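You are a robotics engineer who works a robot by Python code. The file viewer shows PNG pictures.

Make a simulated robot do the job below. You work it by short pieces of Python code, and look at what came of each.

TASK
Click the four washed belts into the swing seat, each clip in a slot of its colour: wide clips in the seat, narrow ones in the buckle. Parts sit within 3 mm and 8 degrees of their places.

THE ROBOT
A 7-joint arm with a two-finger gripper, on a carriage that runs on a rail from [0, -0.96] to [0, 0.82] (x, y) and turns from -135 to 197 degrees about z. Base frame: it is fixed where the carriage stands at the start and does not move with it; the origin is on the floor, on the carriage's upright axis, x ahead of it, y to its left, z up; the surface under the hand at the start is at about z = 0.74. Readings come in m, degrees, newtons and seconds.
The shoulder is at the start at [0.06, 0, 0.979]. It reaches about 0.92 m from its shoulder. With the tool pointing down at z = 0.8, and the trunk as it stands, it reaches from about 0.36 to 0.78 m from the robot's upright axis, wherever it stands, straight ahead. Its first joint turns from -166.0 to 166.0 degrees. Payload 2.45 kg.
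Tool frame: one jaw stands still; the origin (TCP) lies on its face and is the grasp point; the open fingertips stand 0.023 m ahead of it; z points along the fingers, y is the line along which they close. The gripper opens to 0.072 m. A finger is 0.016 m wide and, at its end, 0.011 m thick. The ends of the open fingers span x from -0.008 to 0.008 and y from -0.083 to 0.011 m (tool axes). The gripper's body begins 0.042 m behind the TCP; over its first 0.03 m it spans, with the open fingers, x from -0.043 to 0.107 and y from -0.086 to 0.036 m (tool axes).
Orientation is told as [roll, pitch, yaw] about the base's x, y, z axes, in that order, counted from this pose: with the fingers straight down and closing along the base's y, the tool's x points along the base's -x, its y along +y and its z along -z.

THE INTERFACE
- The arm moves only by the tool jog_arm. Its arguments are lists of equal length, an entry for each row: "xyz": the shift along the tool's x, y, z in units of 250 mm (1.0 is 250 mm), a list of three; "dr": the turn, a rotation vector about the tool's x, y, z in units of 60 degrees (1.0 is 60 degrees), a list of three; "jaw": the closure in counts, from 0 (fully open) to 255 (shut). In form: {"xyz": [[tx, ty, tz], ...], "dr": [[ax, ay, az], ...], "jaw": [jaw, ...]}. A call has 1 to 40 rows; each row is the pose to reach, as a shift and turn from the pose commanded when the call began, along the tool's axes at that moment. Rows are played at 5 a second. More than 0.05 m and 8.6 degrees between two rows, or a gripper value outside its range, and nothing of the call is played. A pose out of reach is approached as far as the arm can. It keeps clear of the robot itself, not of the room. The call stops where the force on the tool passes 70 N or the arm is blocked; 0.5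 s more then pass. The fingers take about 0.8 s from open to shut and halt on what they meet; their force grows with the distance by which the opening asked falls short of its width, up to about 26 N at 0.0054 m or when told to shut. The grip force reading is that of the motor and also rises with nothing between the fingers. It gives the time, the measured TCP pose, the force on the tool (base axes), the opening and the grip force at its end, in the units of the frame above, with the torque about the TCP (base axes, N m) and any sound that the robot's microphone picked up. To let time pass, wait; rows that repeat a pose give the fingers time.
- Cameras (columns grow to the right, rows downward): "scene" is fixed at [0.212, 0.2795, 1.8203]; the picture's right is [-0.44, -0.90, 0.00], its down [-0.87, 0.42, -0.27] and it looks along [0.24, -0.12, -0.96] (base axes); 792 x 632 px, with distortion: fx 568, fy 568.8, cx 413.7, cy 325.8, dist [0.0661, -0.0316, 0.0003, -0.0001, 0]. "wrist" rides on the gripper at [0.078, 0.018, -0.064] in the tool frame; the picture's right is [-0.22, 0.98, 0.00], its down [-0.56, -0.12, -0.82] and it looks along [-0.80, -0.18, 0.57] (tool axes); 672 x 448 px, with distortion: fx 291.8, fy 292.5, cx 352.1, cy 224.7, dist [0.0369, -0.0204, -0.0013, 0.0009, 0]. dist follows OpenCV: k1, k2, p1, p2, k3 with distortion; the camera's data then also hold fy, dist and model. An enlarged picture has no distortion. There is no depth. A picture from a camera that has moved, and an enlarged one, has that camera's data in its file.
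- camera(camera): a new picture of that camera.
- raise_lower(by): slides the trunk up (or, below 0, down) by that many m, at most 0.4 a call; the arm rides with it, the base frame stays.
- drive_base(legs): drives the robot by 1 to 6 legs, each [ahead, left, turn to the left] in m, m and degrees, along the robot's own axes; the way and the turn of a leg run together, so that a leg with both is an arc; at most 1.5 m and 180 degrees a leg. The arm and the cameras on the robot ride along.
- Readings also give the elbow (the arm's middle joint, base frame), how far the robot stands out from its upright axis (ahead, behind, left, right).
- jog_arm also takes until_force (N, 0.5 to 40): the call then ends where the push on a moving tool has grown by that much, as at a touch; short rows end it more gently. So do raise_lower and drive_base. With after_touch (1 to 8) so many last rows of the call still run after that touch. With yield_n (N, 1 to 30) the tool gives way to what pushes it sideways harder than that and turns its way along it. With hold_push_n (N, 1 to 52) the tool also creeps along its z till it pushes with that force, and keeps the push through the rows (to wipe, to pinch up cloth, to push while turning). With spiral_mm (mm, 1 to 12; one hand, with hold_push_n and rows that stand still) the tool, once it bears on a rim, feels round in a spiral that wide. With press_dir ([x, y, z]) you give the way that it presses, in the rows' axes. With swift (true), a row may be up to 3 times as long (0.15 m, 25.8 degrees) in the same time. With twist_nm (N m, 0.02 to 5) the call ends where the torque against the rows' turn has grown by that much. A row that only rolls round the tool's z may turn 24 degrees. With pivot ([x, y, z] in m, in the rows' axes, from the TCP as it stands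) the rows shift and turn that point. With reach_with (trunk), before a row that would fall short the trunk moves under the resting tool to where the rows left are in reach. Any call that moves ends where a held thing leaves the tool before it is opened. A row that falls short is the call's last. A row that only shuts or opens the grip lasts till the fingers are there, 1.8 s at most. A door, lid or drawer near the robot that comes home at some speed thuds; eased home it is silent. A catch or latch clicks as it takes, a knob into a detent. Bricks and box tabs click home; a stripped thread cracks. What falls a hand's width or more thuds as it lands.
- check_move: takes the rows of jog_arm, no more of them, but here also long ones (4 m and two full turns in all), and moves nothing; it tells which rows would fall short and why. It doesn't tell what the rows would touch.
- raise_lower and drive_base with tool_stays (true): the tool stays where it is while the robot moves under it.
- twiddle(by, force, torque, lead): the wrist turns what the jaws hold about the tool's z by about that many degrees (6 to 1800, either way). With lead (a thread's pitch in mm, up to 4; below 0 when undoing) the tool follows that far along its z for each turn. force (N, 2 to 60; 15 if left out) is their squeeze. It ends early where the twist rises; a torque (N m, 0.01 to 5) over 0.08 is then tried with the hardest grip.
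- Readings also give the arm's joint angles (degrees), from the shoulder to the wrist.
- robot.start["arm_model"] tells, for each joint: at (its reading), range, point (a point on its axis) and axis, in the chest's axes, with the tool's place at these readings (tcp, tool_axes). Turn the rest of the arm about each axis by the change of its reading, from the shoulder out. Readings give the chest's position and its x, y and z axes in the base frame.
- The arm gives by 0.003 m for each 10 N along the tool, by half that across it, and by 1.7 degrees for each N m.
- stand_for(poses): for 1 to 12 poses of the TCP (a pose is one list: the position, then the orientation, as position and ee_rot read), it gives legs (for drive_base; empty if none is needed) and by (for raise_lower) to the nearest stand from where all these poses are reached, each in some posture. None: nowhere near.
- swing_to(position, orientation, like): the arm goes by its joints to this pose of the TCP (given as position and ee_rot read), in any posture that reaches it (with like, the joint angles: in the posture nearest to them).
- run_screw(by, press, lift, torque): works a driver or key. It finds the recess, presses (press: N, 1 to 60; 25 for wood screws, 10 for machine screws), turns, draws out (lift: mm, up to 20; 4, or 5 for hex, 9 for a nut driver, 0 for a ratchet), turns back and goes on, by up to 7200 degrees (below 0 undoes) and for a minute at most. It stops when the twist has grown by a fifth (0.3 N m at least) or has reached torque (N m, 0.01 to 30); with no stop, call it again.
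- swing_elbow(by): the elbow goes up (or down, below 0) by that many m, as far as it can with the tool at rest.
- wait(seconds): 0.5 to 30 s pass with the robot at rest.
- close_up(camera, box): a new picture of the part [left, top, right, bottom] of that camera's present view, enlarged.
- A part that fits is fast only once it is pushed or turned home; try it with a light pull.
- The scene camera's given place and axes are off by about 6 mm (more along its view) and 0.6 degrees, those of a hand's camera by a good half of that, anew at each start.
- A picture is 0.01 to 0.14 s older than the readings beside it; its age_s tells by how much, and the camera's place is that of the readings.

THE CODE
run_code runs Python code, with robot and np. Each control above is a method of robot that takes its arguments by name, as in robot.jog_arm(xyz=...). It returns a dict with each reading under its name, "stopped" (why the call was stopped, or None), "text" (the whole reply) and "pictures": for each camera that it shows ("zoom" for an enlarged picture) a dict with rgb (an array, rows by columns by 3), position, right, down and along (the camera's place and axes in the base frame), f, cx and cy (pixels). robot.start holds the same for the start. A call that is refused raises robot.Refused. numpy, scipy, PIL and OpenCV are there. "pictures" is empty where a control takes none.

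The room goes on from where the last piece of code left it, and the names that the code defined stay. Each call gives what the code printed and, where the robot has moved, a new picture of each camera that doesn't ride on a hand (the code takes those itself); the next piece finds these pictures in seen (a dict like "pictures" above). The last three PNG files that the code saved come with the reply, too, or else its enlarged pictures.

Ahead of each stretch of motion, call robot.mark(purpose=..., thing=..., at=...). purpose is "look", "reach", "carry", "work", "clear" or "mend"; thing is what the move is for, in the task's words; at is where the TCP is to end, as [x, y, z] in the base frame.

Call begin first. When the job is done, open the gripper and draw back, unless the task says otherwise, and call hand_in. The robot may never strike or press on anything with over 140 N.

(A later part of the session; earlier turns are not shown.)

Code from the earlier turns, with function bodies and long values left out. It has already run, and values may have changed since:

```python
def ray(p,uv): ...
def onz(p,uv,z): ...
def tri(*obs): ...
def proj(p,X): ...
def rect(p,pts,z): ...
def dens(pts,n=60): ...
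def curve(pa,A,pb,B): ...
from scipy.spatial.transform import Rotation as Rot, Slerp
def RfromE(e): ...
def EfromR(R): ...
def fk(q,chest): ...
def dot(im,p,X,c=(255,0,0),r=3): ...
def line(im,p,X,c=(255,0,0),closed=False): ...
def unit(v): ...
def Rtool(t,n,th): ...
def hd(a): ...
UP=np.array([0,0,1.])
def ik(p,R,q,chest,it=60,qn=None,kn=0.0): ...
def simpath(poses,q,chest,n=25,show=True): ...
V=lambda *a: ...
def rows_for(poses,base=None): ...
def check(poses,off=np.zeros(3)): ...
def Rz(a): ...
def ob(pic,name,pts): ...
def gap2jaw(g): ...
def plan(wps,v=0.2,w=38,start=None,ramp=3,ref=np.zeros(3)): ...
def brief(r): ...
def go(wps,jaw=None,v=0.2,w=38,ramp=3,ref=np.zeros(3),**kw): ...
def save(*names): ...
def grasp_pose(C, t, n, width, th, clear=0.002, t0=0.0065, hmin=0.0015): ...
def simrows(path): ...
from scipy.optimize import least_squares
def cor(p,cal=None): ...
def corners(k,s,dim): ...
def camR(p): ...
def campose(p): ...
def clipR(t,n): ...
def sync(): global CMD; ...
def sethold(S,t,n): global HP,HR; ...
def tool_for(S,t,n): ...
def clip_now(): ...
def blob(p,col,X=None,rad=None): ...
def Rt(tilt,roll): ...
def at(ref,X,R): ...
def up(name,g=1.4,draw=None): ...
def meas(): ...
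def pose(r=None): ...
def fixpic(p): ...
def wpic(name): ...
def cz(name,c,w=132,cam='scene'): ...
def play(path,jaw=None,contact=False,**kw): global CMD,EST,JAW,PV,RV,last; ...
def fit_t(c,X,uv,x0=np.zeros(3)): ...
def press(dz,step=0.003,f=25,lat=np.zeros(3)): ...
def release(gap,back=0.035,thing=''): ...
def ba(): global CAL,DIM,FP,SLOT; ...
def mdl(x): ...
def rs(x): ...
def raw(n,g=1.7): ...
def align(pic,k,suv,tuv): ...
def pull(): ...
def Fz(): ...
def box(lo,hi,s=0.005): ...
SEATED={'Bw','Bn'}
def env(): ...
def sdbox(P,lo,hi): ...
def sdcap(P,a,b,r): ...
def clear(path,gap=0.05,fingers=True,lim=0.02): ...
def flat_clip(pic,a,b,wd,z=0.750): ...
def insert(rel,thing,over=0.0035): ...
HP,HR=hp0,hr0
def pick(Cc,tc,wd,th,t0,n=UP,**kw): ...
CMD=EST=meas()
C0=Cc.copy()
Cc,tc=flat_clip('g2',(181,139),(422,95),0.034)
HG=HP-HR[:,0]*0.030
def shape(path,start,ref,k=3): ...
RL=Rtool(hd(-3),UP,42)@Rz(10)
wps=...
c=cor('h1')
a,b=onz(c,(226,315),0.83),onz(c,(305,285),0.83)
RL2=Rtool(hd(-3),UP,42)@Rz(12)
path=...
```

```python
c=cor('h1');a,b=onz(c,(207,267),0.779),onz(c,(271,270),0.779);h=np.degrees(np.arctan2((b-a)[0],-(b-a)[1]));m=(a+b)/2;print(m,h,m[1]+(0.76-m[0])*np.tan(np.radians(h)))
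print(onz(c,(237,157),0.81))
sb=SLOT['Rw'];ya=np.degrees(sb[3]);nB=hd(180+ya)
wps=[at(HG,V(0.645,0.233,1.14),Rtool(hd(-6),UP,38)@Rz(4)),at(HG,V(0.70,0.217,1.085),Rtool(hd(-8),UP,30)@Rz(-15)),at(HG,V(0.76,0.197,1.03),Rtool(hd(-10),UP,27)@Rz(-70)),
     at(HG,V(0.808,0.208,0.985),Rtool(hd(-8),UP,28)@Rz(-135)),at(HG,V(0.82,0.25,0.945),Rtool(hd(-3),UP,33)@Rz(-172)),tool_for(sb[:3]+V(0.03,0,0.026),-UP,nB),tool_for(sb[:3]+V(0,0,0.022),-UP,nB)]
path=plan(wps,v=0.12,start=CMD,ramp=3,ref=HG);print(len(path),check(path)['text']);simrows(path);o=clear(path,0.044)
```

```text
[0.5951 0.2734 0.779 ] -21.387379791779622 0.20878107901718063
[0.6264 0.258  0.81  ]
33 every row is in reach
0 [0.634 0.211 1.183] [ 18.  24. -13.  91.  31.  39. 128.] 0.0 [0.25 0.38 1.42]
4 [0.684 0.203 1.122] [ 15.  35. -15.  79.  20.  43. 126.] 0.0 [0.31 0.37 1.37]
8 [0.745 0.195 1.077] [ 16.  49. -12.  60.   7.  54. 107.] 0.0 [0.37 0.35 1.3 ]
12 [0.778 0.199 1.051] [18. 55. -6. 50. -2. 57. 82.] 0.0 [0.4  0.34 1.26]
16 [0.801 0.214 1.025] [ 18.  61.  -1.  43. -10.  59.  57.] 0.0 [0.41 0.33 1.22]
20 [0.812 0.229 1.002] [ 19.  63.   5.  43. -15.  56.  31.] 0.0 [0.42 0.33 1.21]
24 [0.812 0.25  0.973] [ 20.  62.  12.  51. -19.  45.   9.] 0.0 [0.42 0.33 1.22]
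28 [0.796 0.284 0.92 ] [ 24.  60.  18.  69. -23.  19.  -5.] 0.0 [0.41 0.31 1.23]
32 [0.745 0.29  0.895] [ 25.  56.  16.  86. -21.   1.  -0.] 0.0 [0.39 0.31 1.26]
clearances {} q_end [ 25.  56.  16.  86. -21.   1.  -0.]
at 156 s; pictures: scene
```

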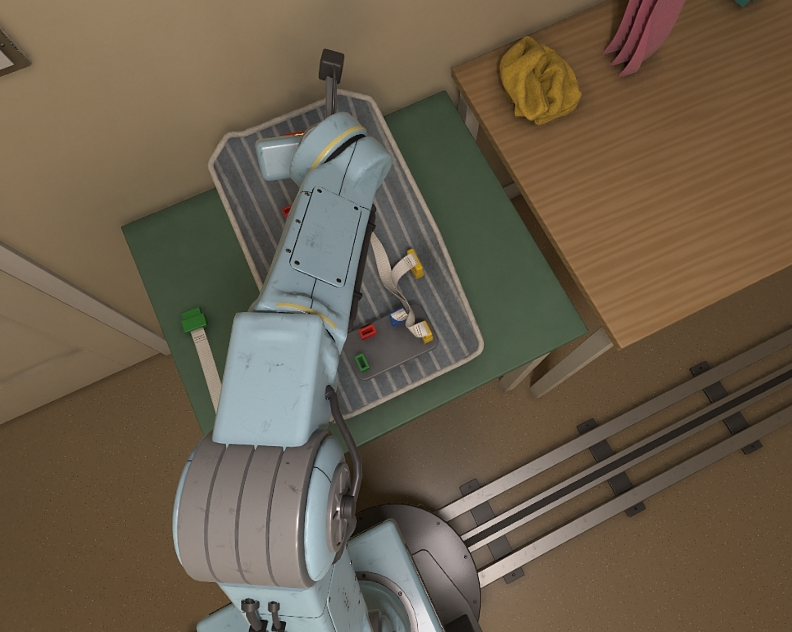

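```python
wps[1]=at(HG,V(0.70,0.215,1.085),Rtool(hd(-8),UP,32)@Rz(-5));wps[2]=at(HG,V(0.765,0.19,1.022),Rtool(hd(-10),UP,28)@Rz(-45));wps[3]=at(HG,V(0.808,0.195,0.98),Rtool(hd(-8),UP,28)@Rz(-125))
path=plan(wps,v=0.12,w=41,start=CMD,ramp=3,ref=HG);print(len(path),check(path)['text']);o=clear(path,0.044)
play(path)
wpic('i0');cz('i2',(315,215),230);up('i0',1.2,draw='Rw');save('i2');cz('b3',(290,105),190,'wrist');raw('b3',1.4)
```

```text
33 every row is in reach
clearances {} q_end [ 25.  56.  16.  86. -17.   1.  -4.]
t 163.3 pos [0.7453, 0.2905, 0.895] rot [0.4, -40.1, -0.5] F [1.0, -0.7, -0.9] M [-0.02, 0.03, -0.03] gap 0.044 25.8 q [25.4, 56.1, 16.2, 85.6, -14.1, 1.3, -7.1] elb [0.3872, 0.3078, 1.2541] stopped None
   >> joints allow a turn about the tool's z of: [350.0, -310.0]
   err mm [-0.3  0.2 -0.5] deg [0.25 0.14 0.05]
at 163 s; pictures: scene, i0.png, i2.png, b3r.png
```

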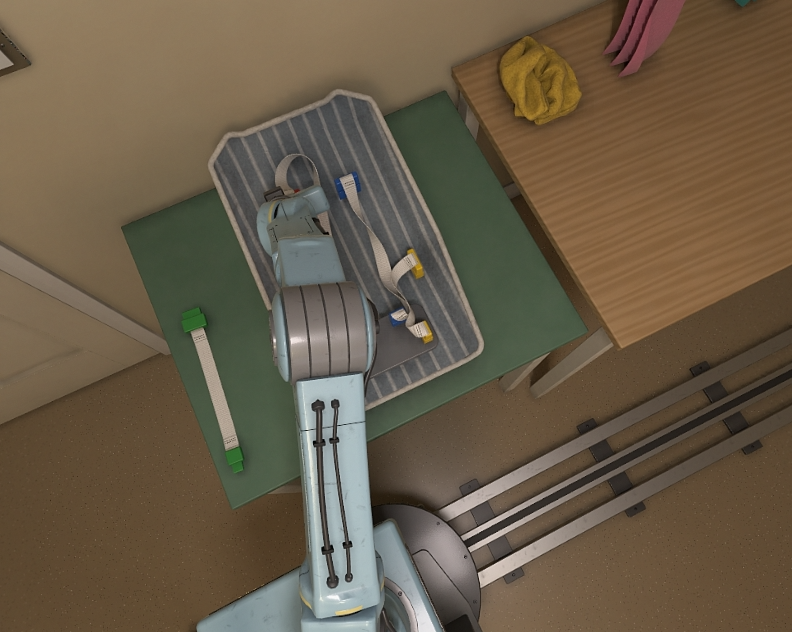

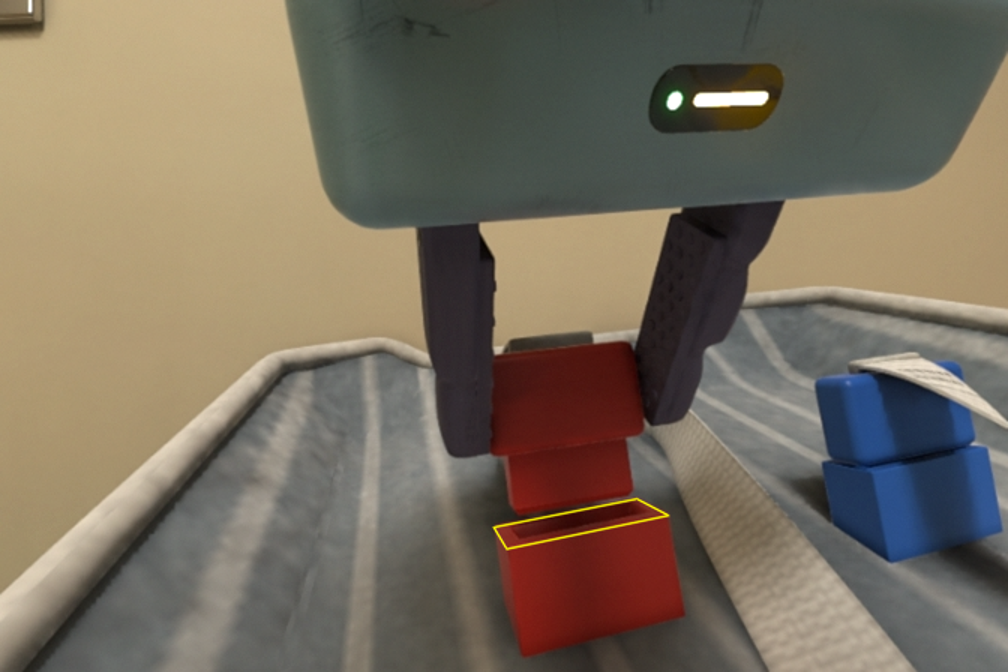

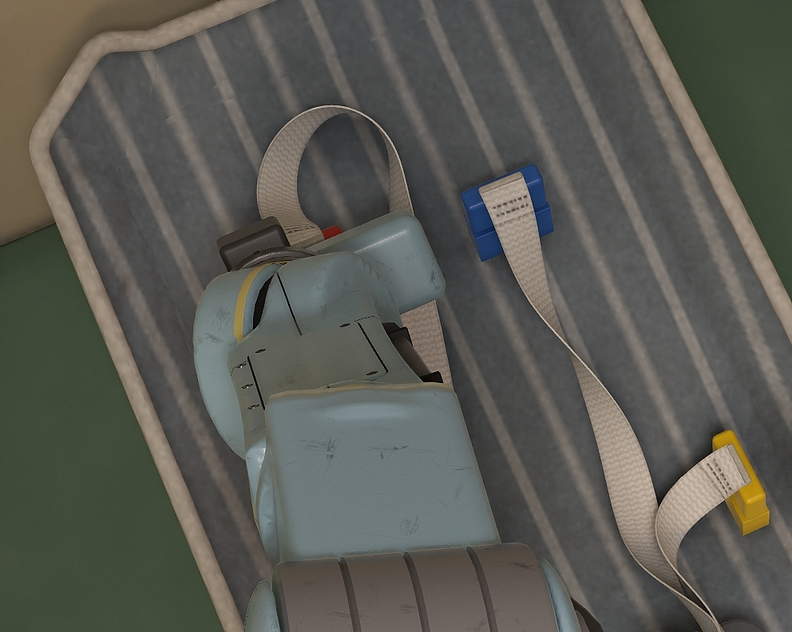

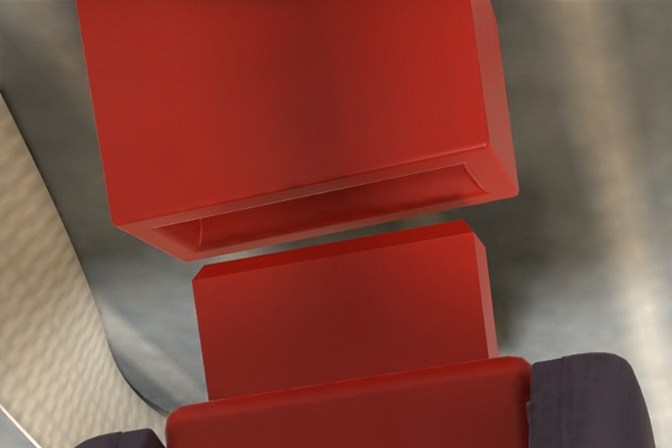

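```python
rel=align('b3','Rw',[(520,195),(187,262),(112,226),(489,144)],[(192,279),(473,231),(486,247)])
ok=insert(rel,'red belt, wide clip into the seat',over=0.004);print(ok)
cz('i5',(290,135),220,'wrist');up('i5',1.4)
```

```text
slot shift [ 0.9496 -0.2288  0.2668] 1.0 tongue shift [ 1.1802  0.5772 -0.4387] 2.3 
to go (picture) [ -0.0025  -0.9527 -20.9396] to go (model) [  0.2281  -0.1466 -21.6451]
t 165.3 pos [0.7449, 0.2895, 0.8756] rot [-0.7, -40.3, 0.2] F [0.3, -1.7, 8.1] M [-0.35, -0.07, -0.03] gap 0.044 25.8 q [24.4, 58.2, 14.6, 85.4, -13.4, -1.6, -6.5] elb [0.3953, 0.3083, 1.2426] stopped None
   >> mean force: [1.01, -2.63, 7.79]
   >> joints allow a turn about the tool's z of: [280.0, -340.0]
   >> heard: snap
   err mm [-0.2  0.   5.3] deg [-0.59 -0.19  0.06]
shoulder [0.7599 0.2677 0.8516]
t 166.5 pos [0.745, 0.2895, 0.8759] rot [-0.3, -40.0, -0.2] F [1.7, -2.9, -4.3] M [-0.21, -0.1, -0.01] gap 0.0437 26.1 q [24.6, 58.0, 15.0, 85.4, -13.5, -0.9, -6.6] elb [0.3946, 0.3078, 1.2444] stopped None
   >> mean force: [1.95, -3.05, -5.49]
   >> joints allow a turn about the tool's z of: [280.0, -340.0]
   err mm [-0.2 -0.4 -2.2] deg [-0.3   0.11 -0.09]
shoulder [0.7598 0.2673 0.8516]
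True
at 167 s; pictures: scene, i5.png
```

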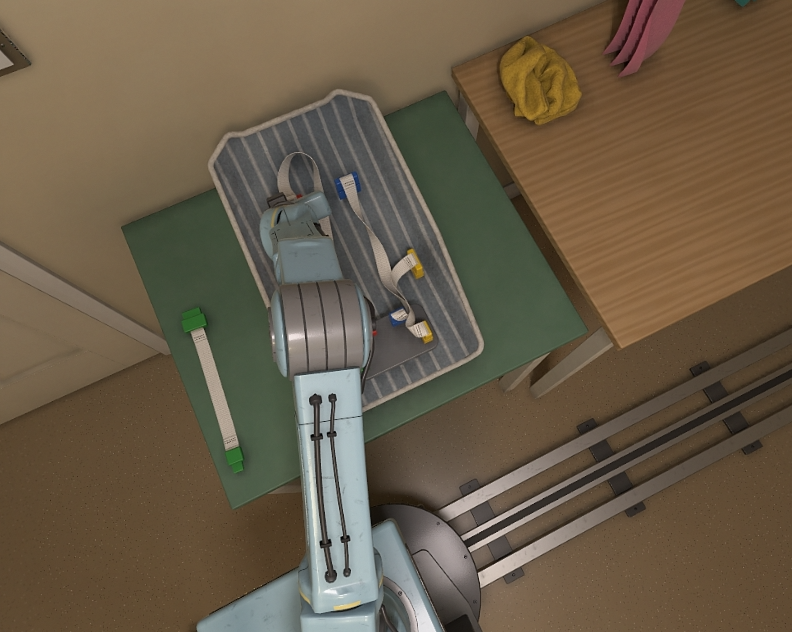

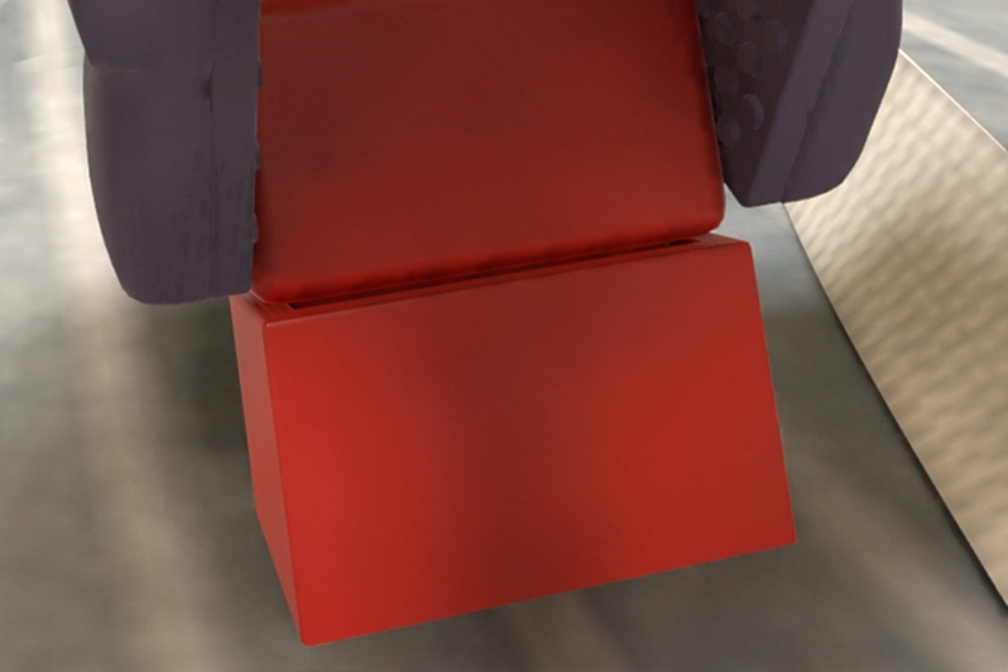

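```python
SEATED.add('Rw');release(0.054,back=0.03,thing='red belt, wide clip');PV=0.0015**2;RV=0.25**2
Rc=Rot.from_euler('ZYX',[162,16,0],degrees=True).as_matrix();Cc=V(0.618,0.263,0.787)
pg,Rg=grasp_pose(Cc-Rc[:,2]*0.007,Rc[:,0],Rc[:,2],0.028,42,0.005,t0=0.005,hmin=0.002)
path=plan([(V(0.685,0.285,0.915),Rtool(hd(175),UP,-10)),(pg+V(0.012,-0.002,0.048),Rg)],start=CMD,w=41);print(len(path),check(path)['text']);o=clear(path,0.044)
if not o or min(v[0] for v in o.values())>0.004:
    robot.mark(purpose='reach',thing='red belt, narrow clip',at=list(map(float,pg)))
    play(path,gap2jaw(0.044))
    wpic('n0');cz('n1',Cc+Rc[:,0]*0.008,170,'wrist');save('n0','n1')
```

```text
t 168.6 pos [0.7262, 0.2922, 0.9078] rot [0.3, -40.3, -0.6] F [0.9, -0.1, -0.1] M [0.03, 0.0, -0.01] gap 0.0536 0.0 q [26.1, 52.8, 16.1, 91.0, -13.1, -1.3, -6.3] elb [0.3763, 0.3079, 1.2765] stopped None
   >> joints allow a turn about the tool's z of: [280.0, -340.0]
   err mm [ 0.1 -0.  -1. ] deg [ 0.12 -0.17 -0.04]
12 every row is in reach
clearances {('fing', 'Rw'): (0.0166, 0)} q_end [ 18.  70.   3.  54. -32.  99. -28.]
t 171.5 pos [0.641, 0.2778, 0.8553] rot [-0.2, 26.1, -18.2] F [-0.1, 0.3, 0.3] M [0.02, 0.0, 0.0] gap 0.0435 0.1 q [18.5, 69.6, 4.6, 53.9, -34.1, 99.4, -27.0] elb [0.4352, 0.3246, 1.1648] stopped None
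   >> joints allow a turn about the tool's z of: [270.0, -150.0]
   err mm [-0.9  0.6  1.1] deg [-0.15  0.1  -0.17]
at 171 s; pictures: scene, n0.png, n1.png
```

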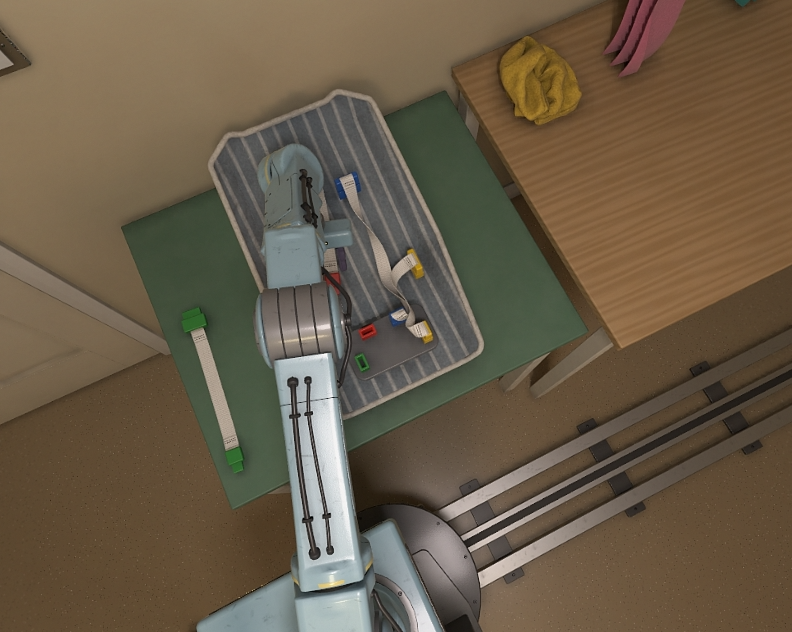

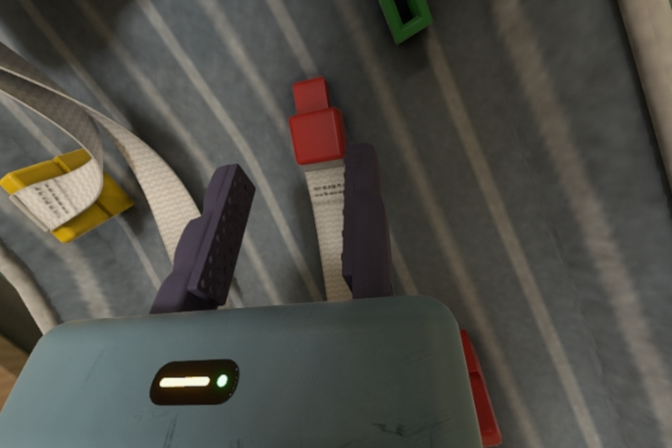

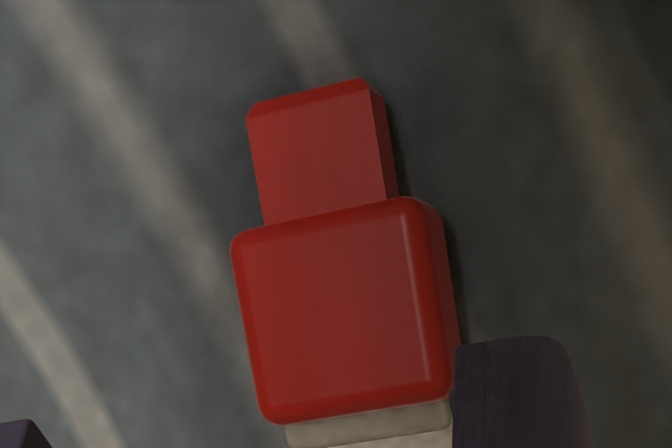

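```python
UV=np.array([(245,119),(369,88),(243,247),(405,212),(432,381),(272,406),(384,98)],float);Wt=np.array([1,1,.4,.4,.4,.4,1])[:,None]
def m2(x): return mdl(np.r_[x,0.018,0.0275,0.0109,0.0117,0.003,0.0062])
nb=unit([-0.337,0,1])
for pr in (0,1):
    def rs(x):
        R=Rot.from_euler('ZYX',x[3:6]).as_matrix()
        return np.r_[((proj(cor('n1'),m2(x))-UV)*Wt).ravel(),pr*(R[:,2]-nb)/0.04]
    o=least_squares(rs,np.r_[Cc,np.radians([162,16,0])],x_scale=0.001);Rc=Rot.from_euler('ZYX',o.x[3:6]).as_matrix()
    print(o.x[:3],np.degrees(o.x[3:]),Rc[:,2],o.fun.round(1),'over plane',(o.x[:3]-V(0.6,0.2,0.7735))@nb)
Cc=o.x[:3]
pg,Rg=grasp_pose(Cc-Rc[:,2]*0.007,Rc[:,0],Rc[:,2],0.028,42,0.002,t0=0.005,hmin=0.002);clear([(pg,Rg)],0.044,lim=0.04)
```

```text
[0.6223 0.2608 0.7854] [162.4151  16.5623  -4.2916] [-0.2936  0.0145  0.9558] [ 0.4 -0.3  0.4 -0.1 -0.4  0.  -0.6  0.  -0.2 -0.3  0.5  0.9 -0.6  0.1  0.   0.   0. ] over plane 0.004124719911074536
[0.6223 0.2609 0.7856] [162.4466  16.7745  -4.4778] [-0.2979  0.0123  0.9545] [ 0.5 -0.2  0.4 -0.2 -0.4  0.  -0.7 -0.1 -0.3 -0.3  0.4  0.9 -0.5  0.1  0.5  0.3  0.2] over plane 0.004302266781887268
clearances {('body', 'seat'): (0.0363, 0), ('block', 'seat'): (0.0338, 0), ('fing', 'seat'): (-0.0007, 0), ('fing', 'Gw'): (0.0296, 0), ('block', 'Rw'): (0.0279, 0), ('fing', 'table'): (0.038, 0)} q_end [ 21.  73.   7.  56. -31.  91. -28.]
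at 171 s; pictures: none, as the robot has not moved
```

```python
Cc=Cc+0.001*unit(cor('n1')['position']-Cc)
pg,Rg=grasp_pose(Cc-Rc[:,2]*0.007,Rc[:,0],Rc[:,2],0.028,42,0.002,t0=0.005,hmin=0.0025)
go([(pg+Rg[:,1]*0.002-Rg[:,2]*0.012,Rg)],v=0.08,ramp=1)
r=go([(pg,Rg)],v=0.025,ramp=0,until_force=5)
if not r['stopped']:
    play([CMD]*2,255)
cz('g2',(300,150),220,'wrist');save('g2')
```

```text
t 172.7 pos [0.6372, 0.2751, 0.8181] rot [4.6, 25.0, -14.1] F [0.8, -0.3, -0.3] M [0.0, 0.0, 0.01] gap 0.0435 0.1 q [20.7, 72.3, 6.8, 54.8, -31.2, 93.5, -28.5] elb [0.4329, 0.3131, 1.1483] stopped None
   >> joints allow a turn about the tool's z of: [280.0, -150.0]
   err mm [ 0.5  1.1 -0.1] deg [-0.14 -0.07  0.16]
t 173.6 pos [0.6311, 0.2731, 0.8071] rot [4.6, 25.0, -14.1] F [-0.2, 0.4, 0.1] M [0.01, -0.05, 0.02] gap 0.0435 0.2 q [21.0, 72.5, 6.9, 56.5, -30.5, 91.1, -27.6] elb [0.4326, 0.3099, 1.1436] stopped None
   >> joints allow a turn about the tool's z of: [280.0, -160.0]
   err mm [-0.4 -0.1 -0.4] deg [-0.18 -0.07  0.16]
t 174.6 pos [0.6313, 0.2726, 0.8073] rot [4.9, 25.2, -13.9] F [-0.4, 0.1, 0.0] M [-0.03, -0.05, 0.0] gap 0.0279 25.5 q [21.1, 72.8, 7.0, 56.0, -30.5, 91.8, -28.2] elb [0.4328, 0.3081, 1.1443] stopped None
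   >> mean force: [-0.06, 0.16, 0.17]
   >> joints allow a turn about the tool's z of: [280.0, -160.0]
   err mm [ 0.4 -1.2  0.3] deg [0.31 0.08 0.08]
at 175 s; pictures: scene, g2.png
```

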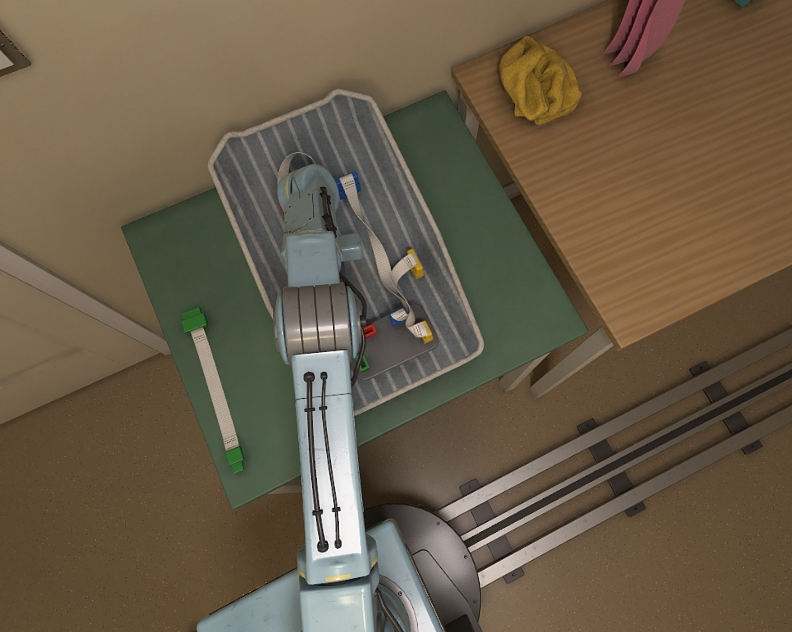

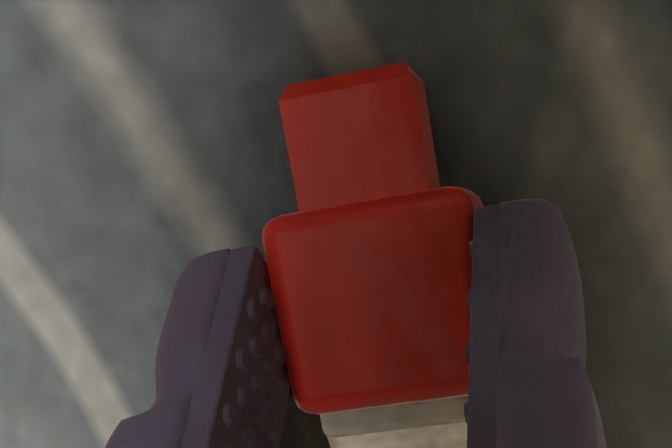

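```python
n_=unit(Rc[:,2]-EST[1][:,1]*(Rc[:,2]@EST[1][:,1]));t_=np.cross(n_,EST[1][:,1])
sethold(Cc+t_*0.013,t_,n_);HP[1]=-0.014
S,CR=clip_now();dt,e=fit_t(cor('g2'),S+np.array([[0.0145,0.009,0.003],[0.0145,-0.009,0.003],[0.0145,-0.009,-0.003]])@CR.T,[(278,101),(413,73),(424,81)]);print(dt,e)
HP=HP+EST[1].T@dt*0.7;HP[1]=-0.014;HG=HP-HR[:,0]*0.030
sn=SLOT['Rn'];ya=np.degrees(sn[3])
wps=[at(HG,V(0.61,0.245,0.90),Rtool(hd(147),UP,15)),at(HG,V(0.565,0.235,1.04),Rtool(hd(127),UP,0)),at(HG,V(0.51,0.228,1.085),Rtool(hd(112),UP,-12)),at(HG,V(0.475,0.228,1.01),Rtool(hd(97),UP,-32)),
     tool_for(sn[:3]+V(0,-0.008,0.038),-UP,hd(82)),tool_for(sn[:3]+V(0,-0.006,0.021),-UP,hd(55)),tool_for(sn[:3]+V(0,0,0.0205),-UP,hd(ya))]
path=plan(wps,v=0.16,start=CMD,ref=HG);print(len(path),check(path)['text']);o=clear(path[2:],0.028)
WH=SLOT['Rw'][:3]+V(0,0,0.03);print(max(round(float(np.linalg.norm(p+R@HG-WH)),3) for p,R in path))
if not o or min(v[0] for v in o.values())>0.003:
    robot.mark(purpose='carry',thing='red belt, narrow clip',at=list(map(float,path[-1][0])))
    play(path)
    wpic('i0');cz('i2',(345,265),230);up('i0',1.2,draw='Rn');save('i2');cz('b3',(305,100),170,'wrist');raw('b3',1.3)
```

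```text
held [ 0.0055 -0.0156  0.029 ] theta 42.019044675747736
[-0.0003  0.0006 -0.0004] 0.3658945671108875
32 every row is in reach
clearances {('fing', 'Bn'): (0.0171, 24)} q_end [  1.  67. -37.  78. -22. 106. 110.]
0.33
t 181.3 pos [0.5019, 0.2309, 0.8873] rot [-0.1, -48.3, 179.5] F [-0.5, 0.2, 1.0] M [0.0, 0.03, 0.07] gap 0.0279 26.0 q [0.8, 66.9, -37.6, 77.3, -22.6, 106.3, 109.5] elb [0.4444, 0.4227, 1.1915] stopped None
   >> joints allow a turn about the tool's z of: [140.0, -310.0]
   err mm [ 0.  -0.1 -0.8] deg [ 0.05  0.29 -0.09]
at 181 s; pictures: scene, i0.png, i2.png, b3r.png
```

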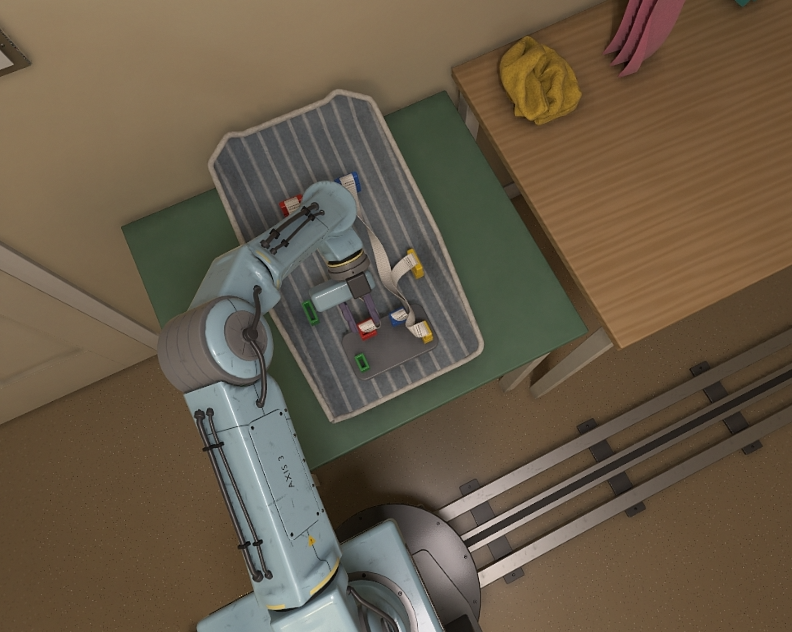

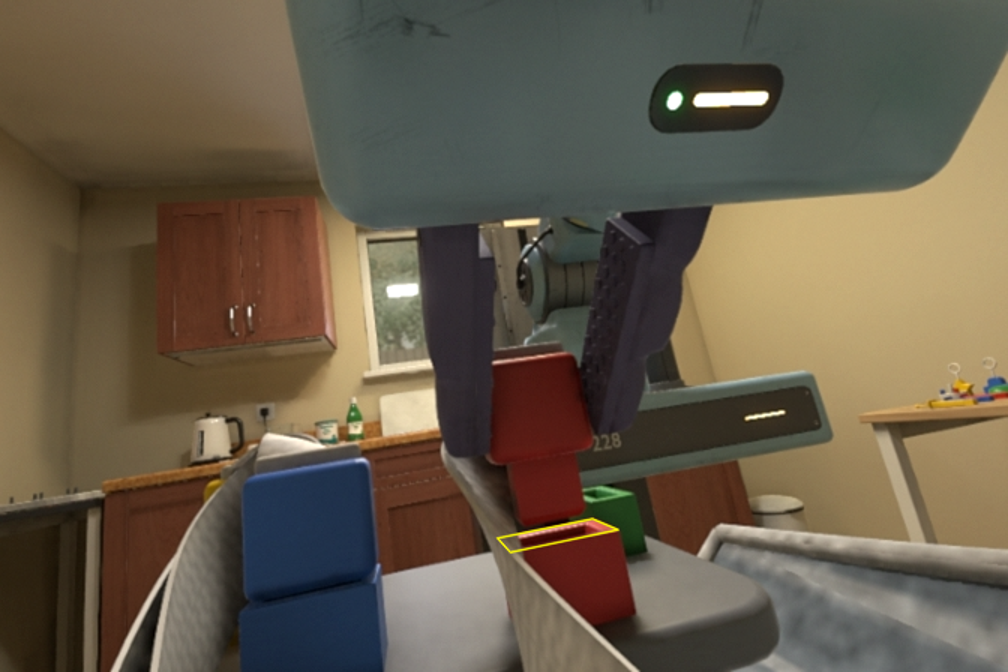

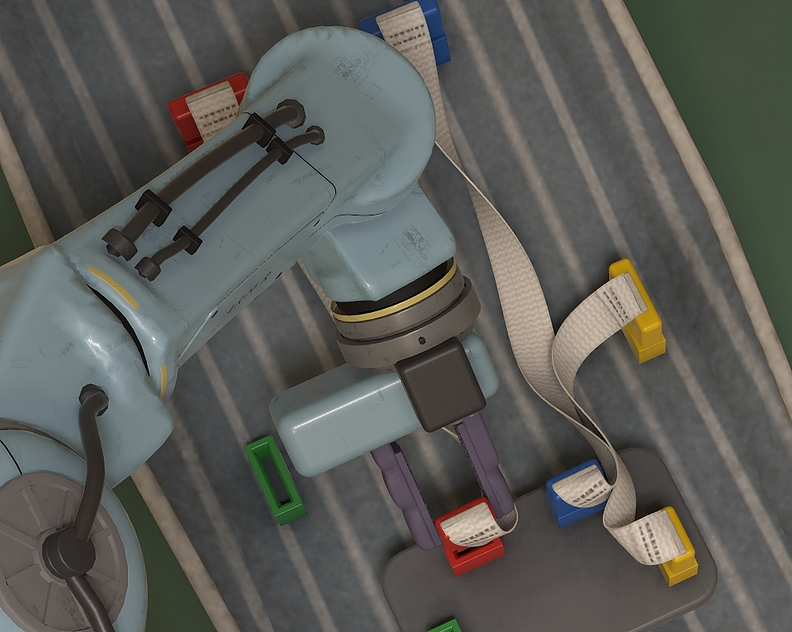

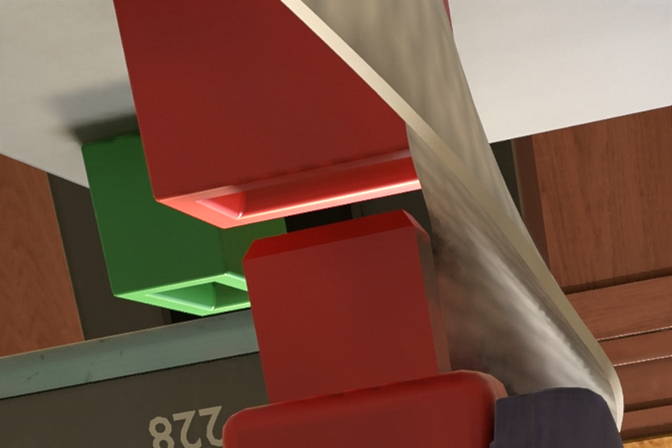

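```python
p,R=CMD
robot.mark(purpose='mend',thing='red belt resting on its buckle slot',at=list(map(float,p-UP*0.0025)))
play([(p+V(0,dy,dz),R) for dy,dz in [(-0.004,-0.002),(-0.009,-0.0025),(-0.012,-0.0025),(-0.012,-0.0025),(-0.006,-0.0025),(0,-0.0025)]])
wpic('i0');up('i0',1.2,draw='Rn');cz('b3',(305,100),170,'wrist');raw('b3',1.3);cz('i2',(372,322),66);save('i2')
```

```text
t 182.9 pos [0.5037, 0.232, 0.8854] rot [0.0, -48.3, 179.6] F [0.4, 0.1, -0.4] M [-0.02, 0.03, -0.03] gap 0.0279 25.8 q [0.7, 67.1, -37.7, 77.3, -22.3, 105.9, 109.6] elb [0.4475, 0.4209, 1.1896] stopped None
   >> joints allow a turn about the tool's z of: [140.0, -310.0]
   err mm [ 0.7 -0.  -0.4] deg [-0.02  0.12  0.04]
at 184 s; pictures: scene, i0.png, b3r.png, i2.png
```

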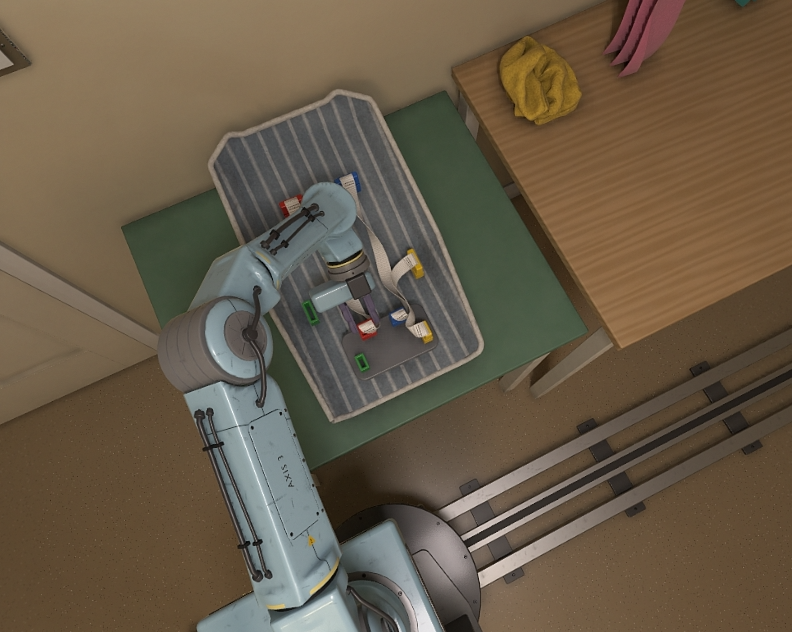

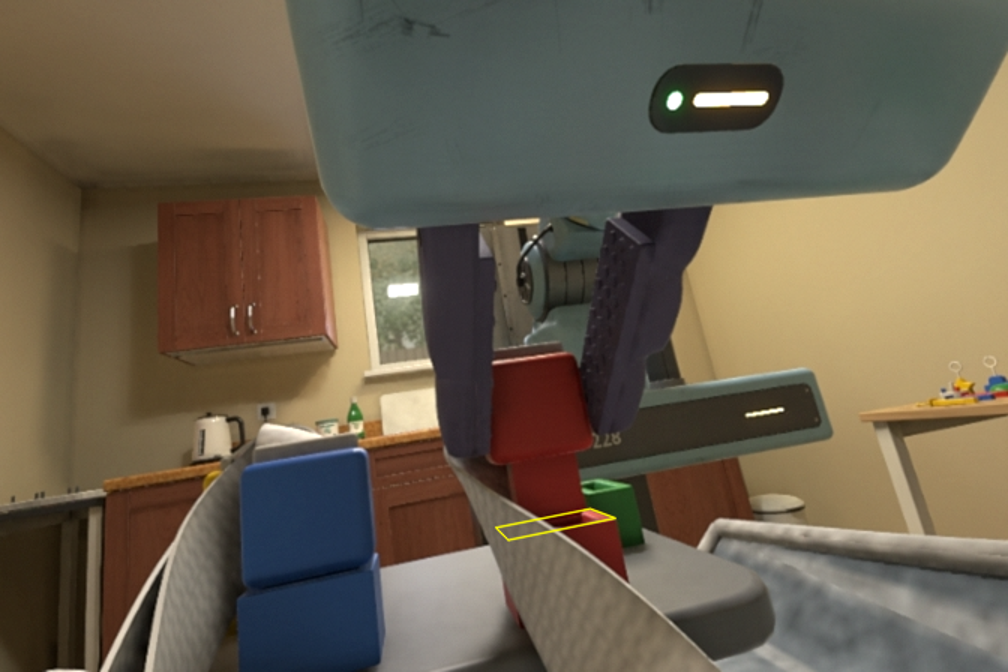

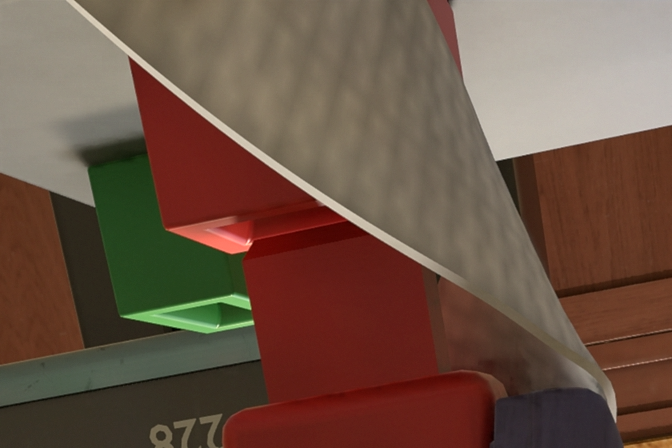

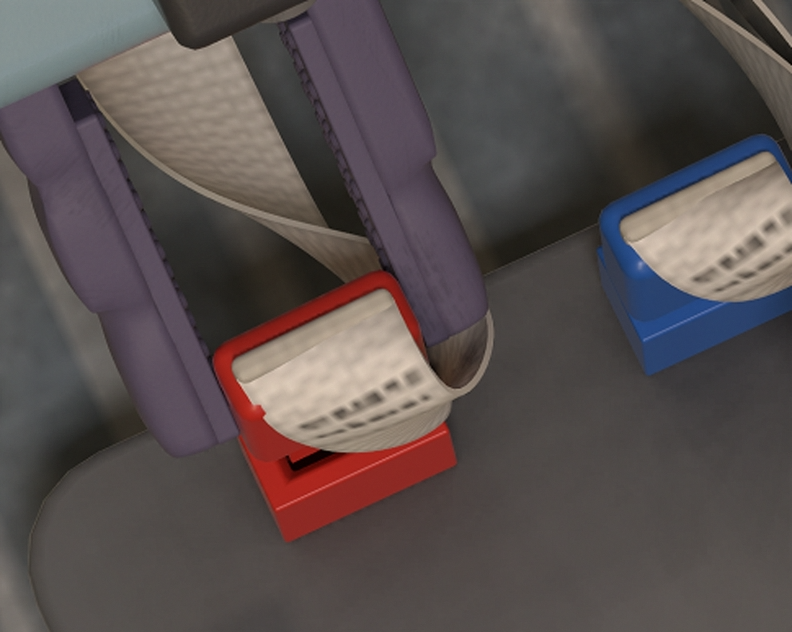

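```python
c=cor('b3');X=corners('Rn',SLOT['Rn'],V(0.044,0.028,0.016))[[0,3]];S,CR=clip_now()
o=least_squares(lambda d:np.r_[(proj(c,X+d)-np.array([(165,228),(231,254)])).ravel(),d[0]/0.0004],np.zeros(3),x_scale=0.001);ds=o.x
dt,e=fit_t(c,S+np.array([[0.0145,0.009,0.003],[0.0145,-0.009,0.003],[0.0145,-0.009,-0.003]])@CR.T,[(243,260),(417,224),(430,233)])
rel=SLOT['Rn'][:3]+ds-S-dt;print(ds,dt,rel)
robot.mark(purpose='work',thing='red belt, narrow clip into the buckle',at=list(map(float,CMD[0]+rel)))
press(0.010,f=6,lat=V(rel[0]*0.7-0.0003,rel[1]*0.7,0))
cz('b3',(320,110),200,'wrist');up('b3',1.3,draw='Rn');cz('i2',(372,322),66);save('i2')
```

```text
[ 0.0001 -0.0004 -0.0001] [-0.0009 -0.0003 -0.0004] [ 0.0008 -0.0001 -0.0173]
t 185.0 pos [0.5023, 0.2324, 0.8758] rot [-0.1, -48.3, 179.6] F [0.2, -0.8, -0.2] M [-0.02, -0.01, -0.02] gap 0.0279 25.9 q [0.9, 68.2, -37.5, 77.0, -21.4, 105.1, 110.1] elb [0.449, 0.4223, 1.1791] stopped None
   >> mean force: [-0.14, -0.24, -0.06]
   >> joints allow a turn about the tool's z of: [140.0, -310.0]
   err mm [0.  0.3 0.2] deg [ 0.04  0.14 -0.01]
shoulder [0.4843 0.2464 0.8518]
at 185 s; pictures: scene, b3.png, i2.png
```

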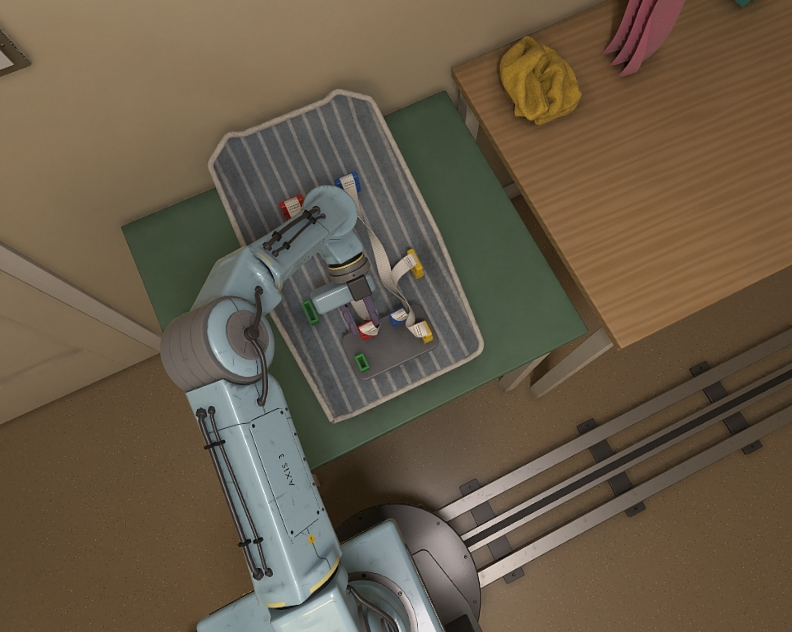

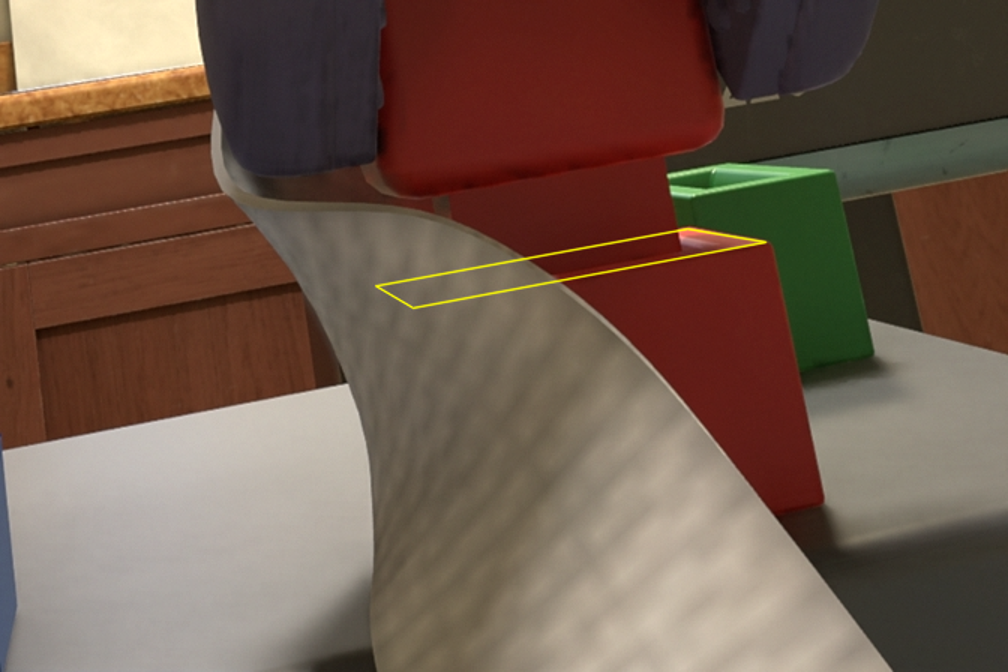

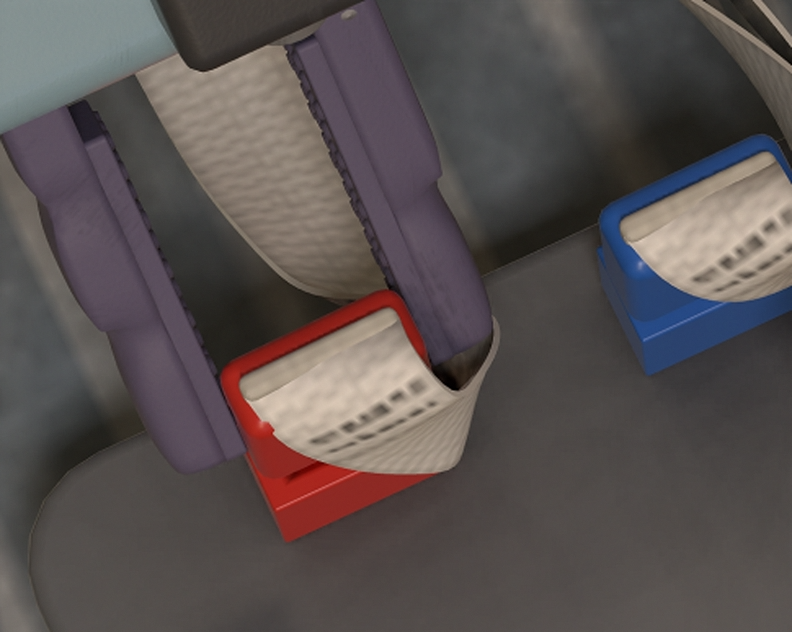

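```python
ok=insert(V(-0.0008,0,-0.0072),'red belt, narrow clip into the buckle',over=0.0035);print(ok)
cz('b3',(320,120),200,'wrist');up('b3',1.3);cz('i2',(372,322),66);save('i2')
```

```text
t 186.2 pos [0.5033, 0.2321, 0.8689] rot [-0.2, -48.2, 179.8] F [-2.7, 1.0, 11.6] M [0.06, 0.05, 0.05] gap 0.0279 25.6 q [1.0, 69.0, -37.3, 76.6, -20.8, 104.7, 110.4] elb [0.4516, 0.4189, 1.1753] stopped None
   >> mean force: [-2.59, 1.17, 11.54]
   >> joints allow a turn about the tool's z of: [140.0, -320.0]
   >> heard: snap
   err mm [0.4 0.  4.1] deg [0.13 0.06 0.1 ]
shoulder [0.4841 0.2461 0.8449]
t 187.2 pos [0.5032, 0.2322, 0.869] rot [0.0, -48.0, 179.6] F [-0.1, 0.6, -3.7] M [-0.08, -0.03, -0.03] gap 0.0279 25.4 q [0.8, 68.7, -37.5, 77.1, -20.5, 104.1, 110.6] elb [0.4458, 0.4232, 1.1797] stopped None
   >> mean force: [0.13, 0.47, -3.32]
   >> joints allow a turn about the tool's z of: [140.0, -320.0]
   err mm [ 0.7  0.2 -1.1] deg [-0.05 -0.14  0.11]
shoulder [0.4845 0.2462 0.8453]
t 188.0 pos [0.5032, 0.2322, 0.869] rot [0.1, -48.0, 179.5] F [0.4, -0.5, -9.0] M [-0.05, -0.07, -0.04] gap 0.0279 25.8 q [0.8, 68.7, -37.5, 77.2, -20.4, 104.0, 110.7] elb [0.4458, 0.4232, 1.1797] stopped None
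   >> mean force: [0.76, 0.1, -7.92]
   >> joints allow a turn about the tool's z of: [140.0, -310.0]
   err mm [ 0.7  0.2 -2.1] deg [-0.09 -0.16  0.09]
shoulder [0.4845 0.2462 0.8452]
True
at 188 s; pictures: scene, b3.png, i2.png
```

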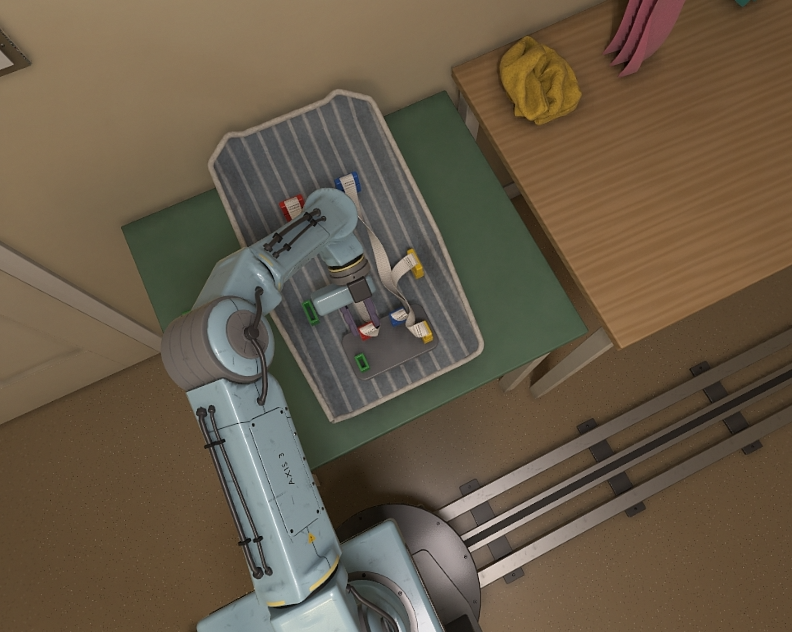

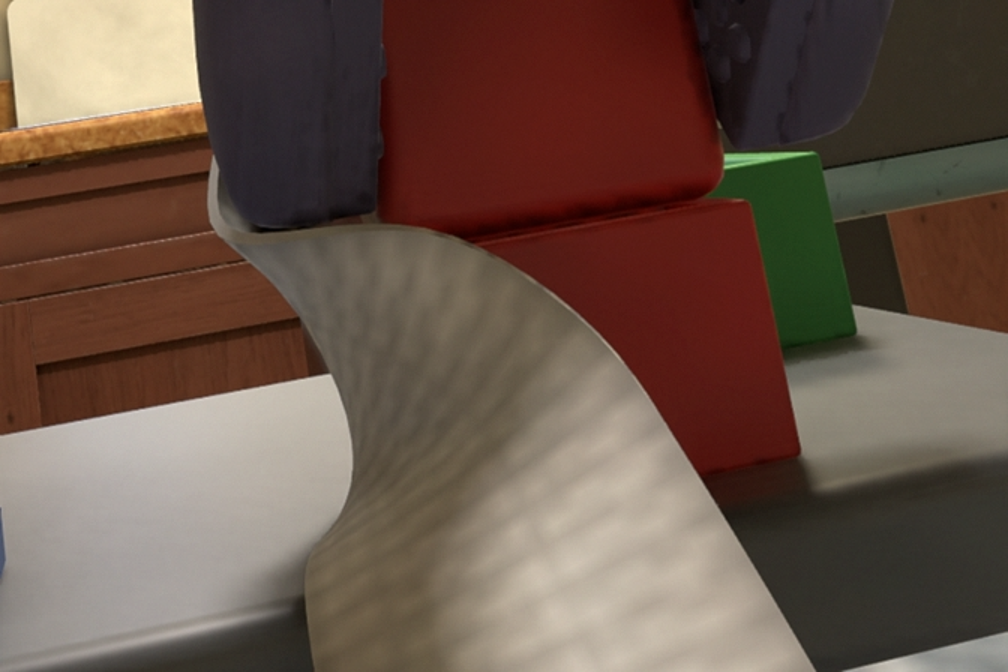

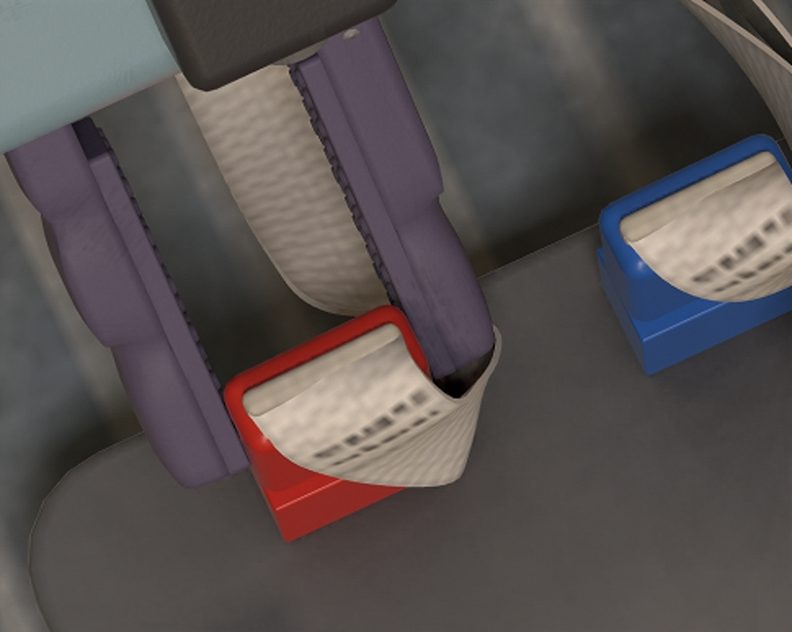

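```python
SEATED.add('Rn');release(0.038,back=0.035,thing='red belt, narrow clip');PV=0.0015**2;RV=0.2**2
path=plan([(V(0.61,0.25,0.92),Rt(0,0))],start=CMD,w=41,ramp=2);print(len(path),check(path)['text']);o=clear(path,0.04)
robot.mark(purpose='clear',thing='red belt',at=[0.61,0.25,0.92])
play(path)
wpic('t0');cz('t1',(350,262),210);save('t0','t1')
```

```text
t 189.9 pos [0.5291, 0.2285, 0.9021] rot [0.0, -48.0, 179.5] F [-0.1, 0.5, -0.4] M [0.01, 0.02, -0.02] gap 0.0379 0.0 q [2.0, 68.0, -37.5, 69.9, -26.6, 114.2, 106.2] elb [0.4453, 0.4117, 1.1815] stopped None
   >> joints allow a turn about the tool's z of: [130.0, -310.0]
   err mm [ 0.3 -0.1 -0.2] deg [-0.02 -0.16 -0.02]
8 every row is in reach
clearances {} q_end [ -0.  53. -34.  87.  18.  60. 119.]
t 191.9 pos [0.6102, 0.2496, 0.92] rot [-0.1, 0.0, 179.8] F [-0.6, 1.1, -0.7] M [0.0, -0.01, 0.01] gap 0.0379 0.2 q [0.3, 52.5, -33.2, 86.7, 17.8, 59.9, 119.2] elb [0.4026, 0.4272, 1.2824] stopped None
   >> joints allow a turn about the tool's z of: [130.0, -350.0]
   err mm [-0.5  0.3  0.1] deg [ 0.06 -0.01 -0.21]
at 192 s; pictures: scene, t0.png, t1.png
```

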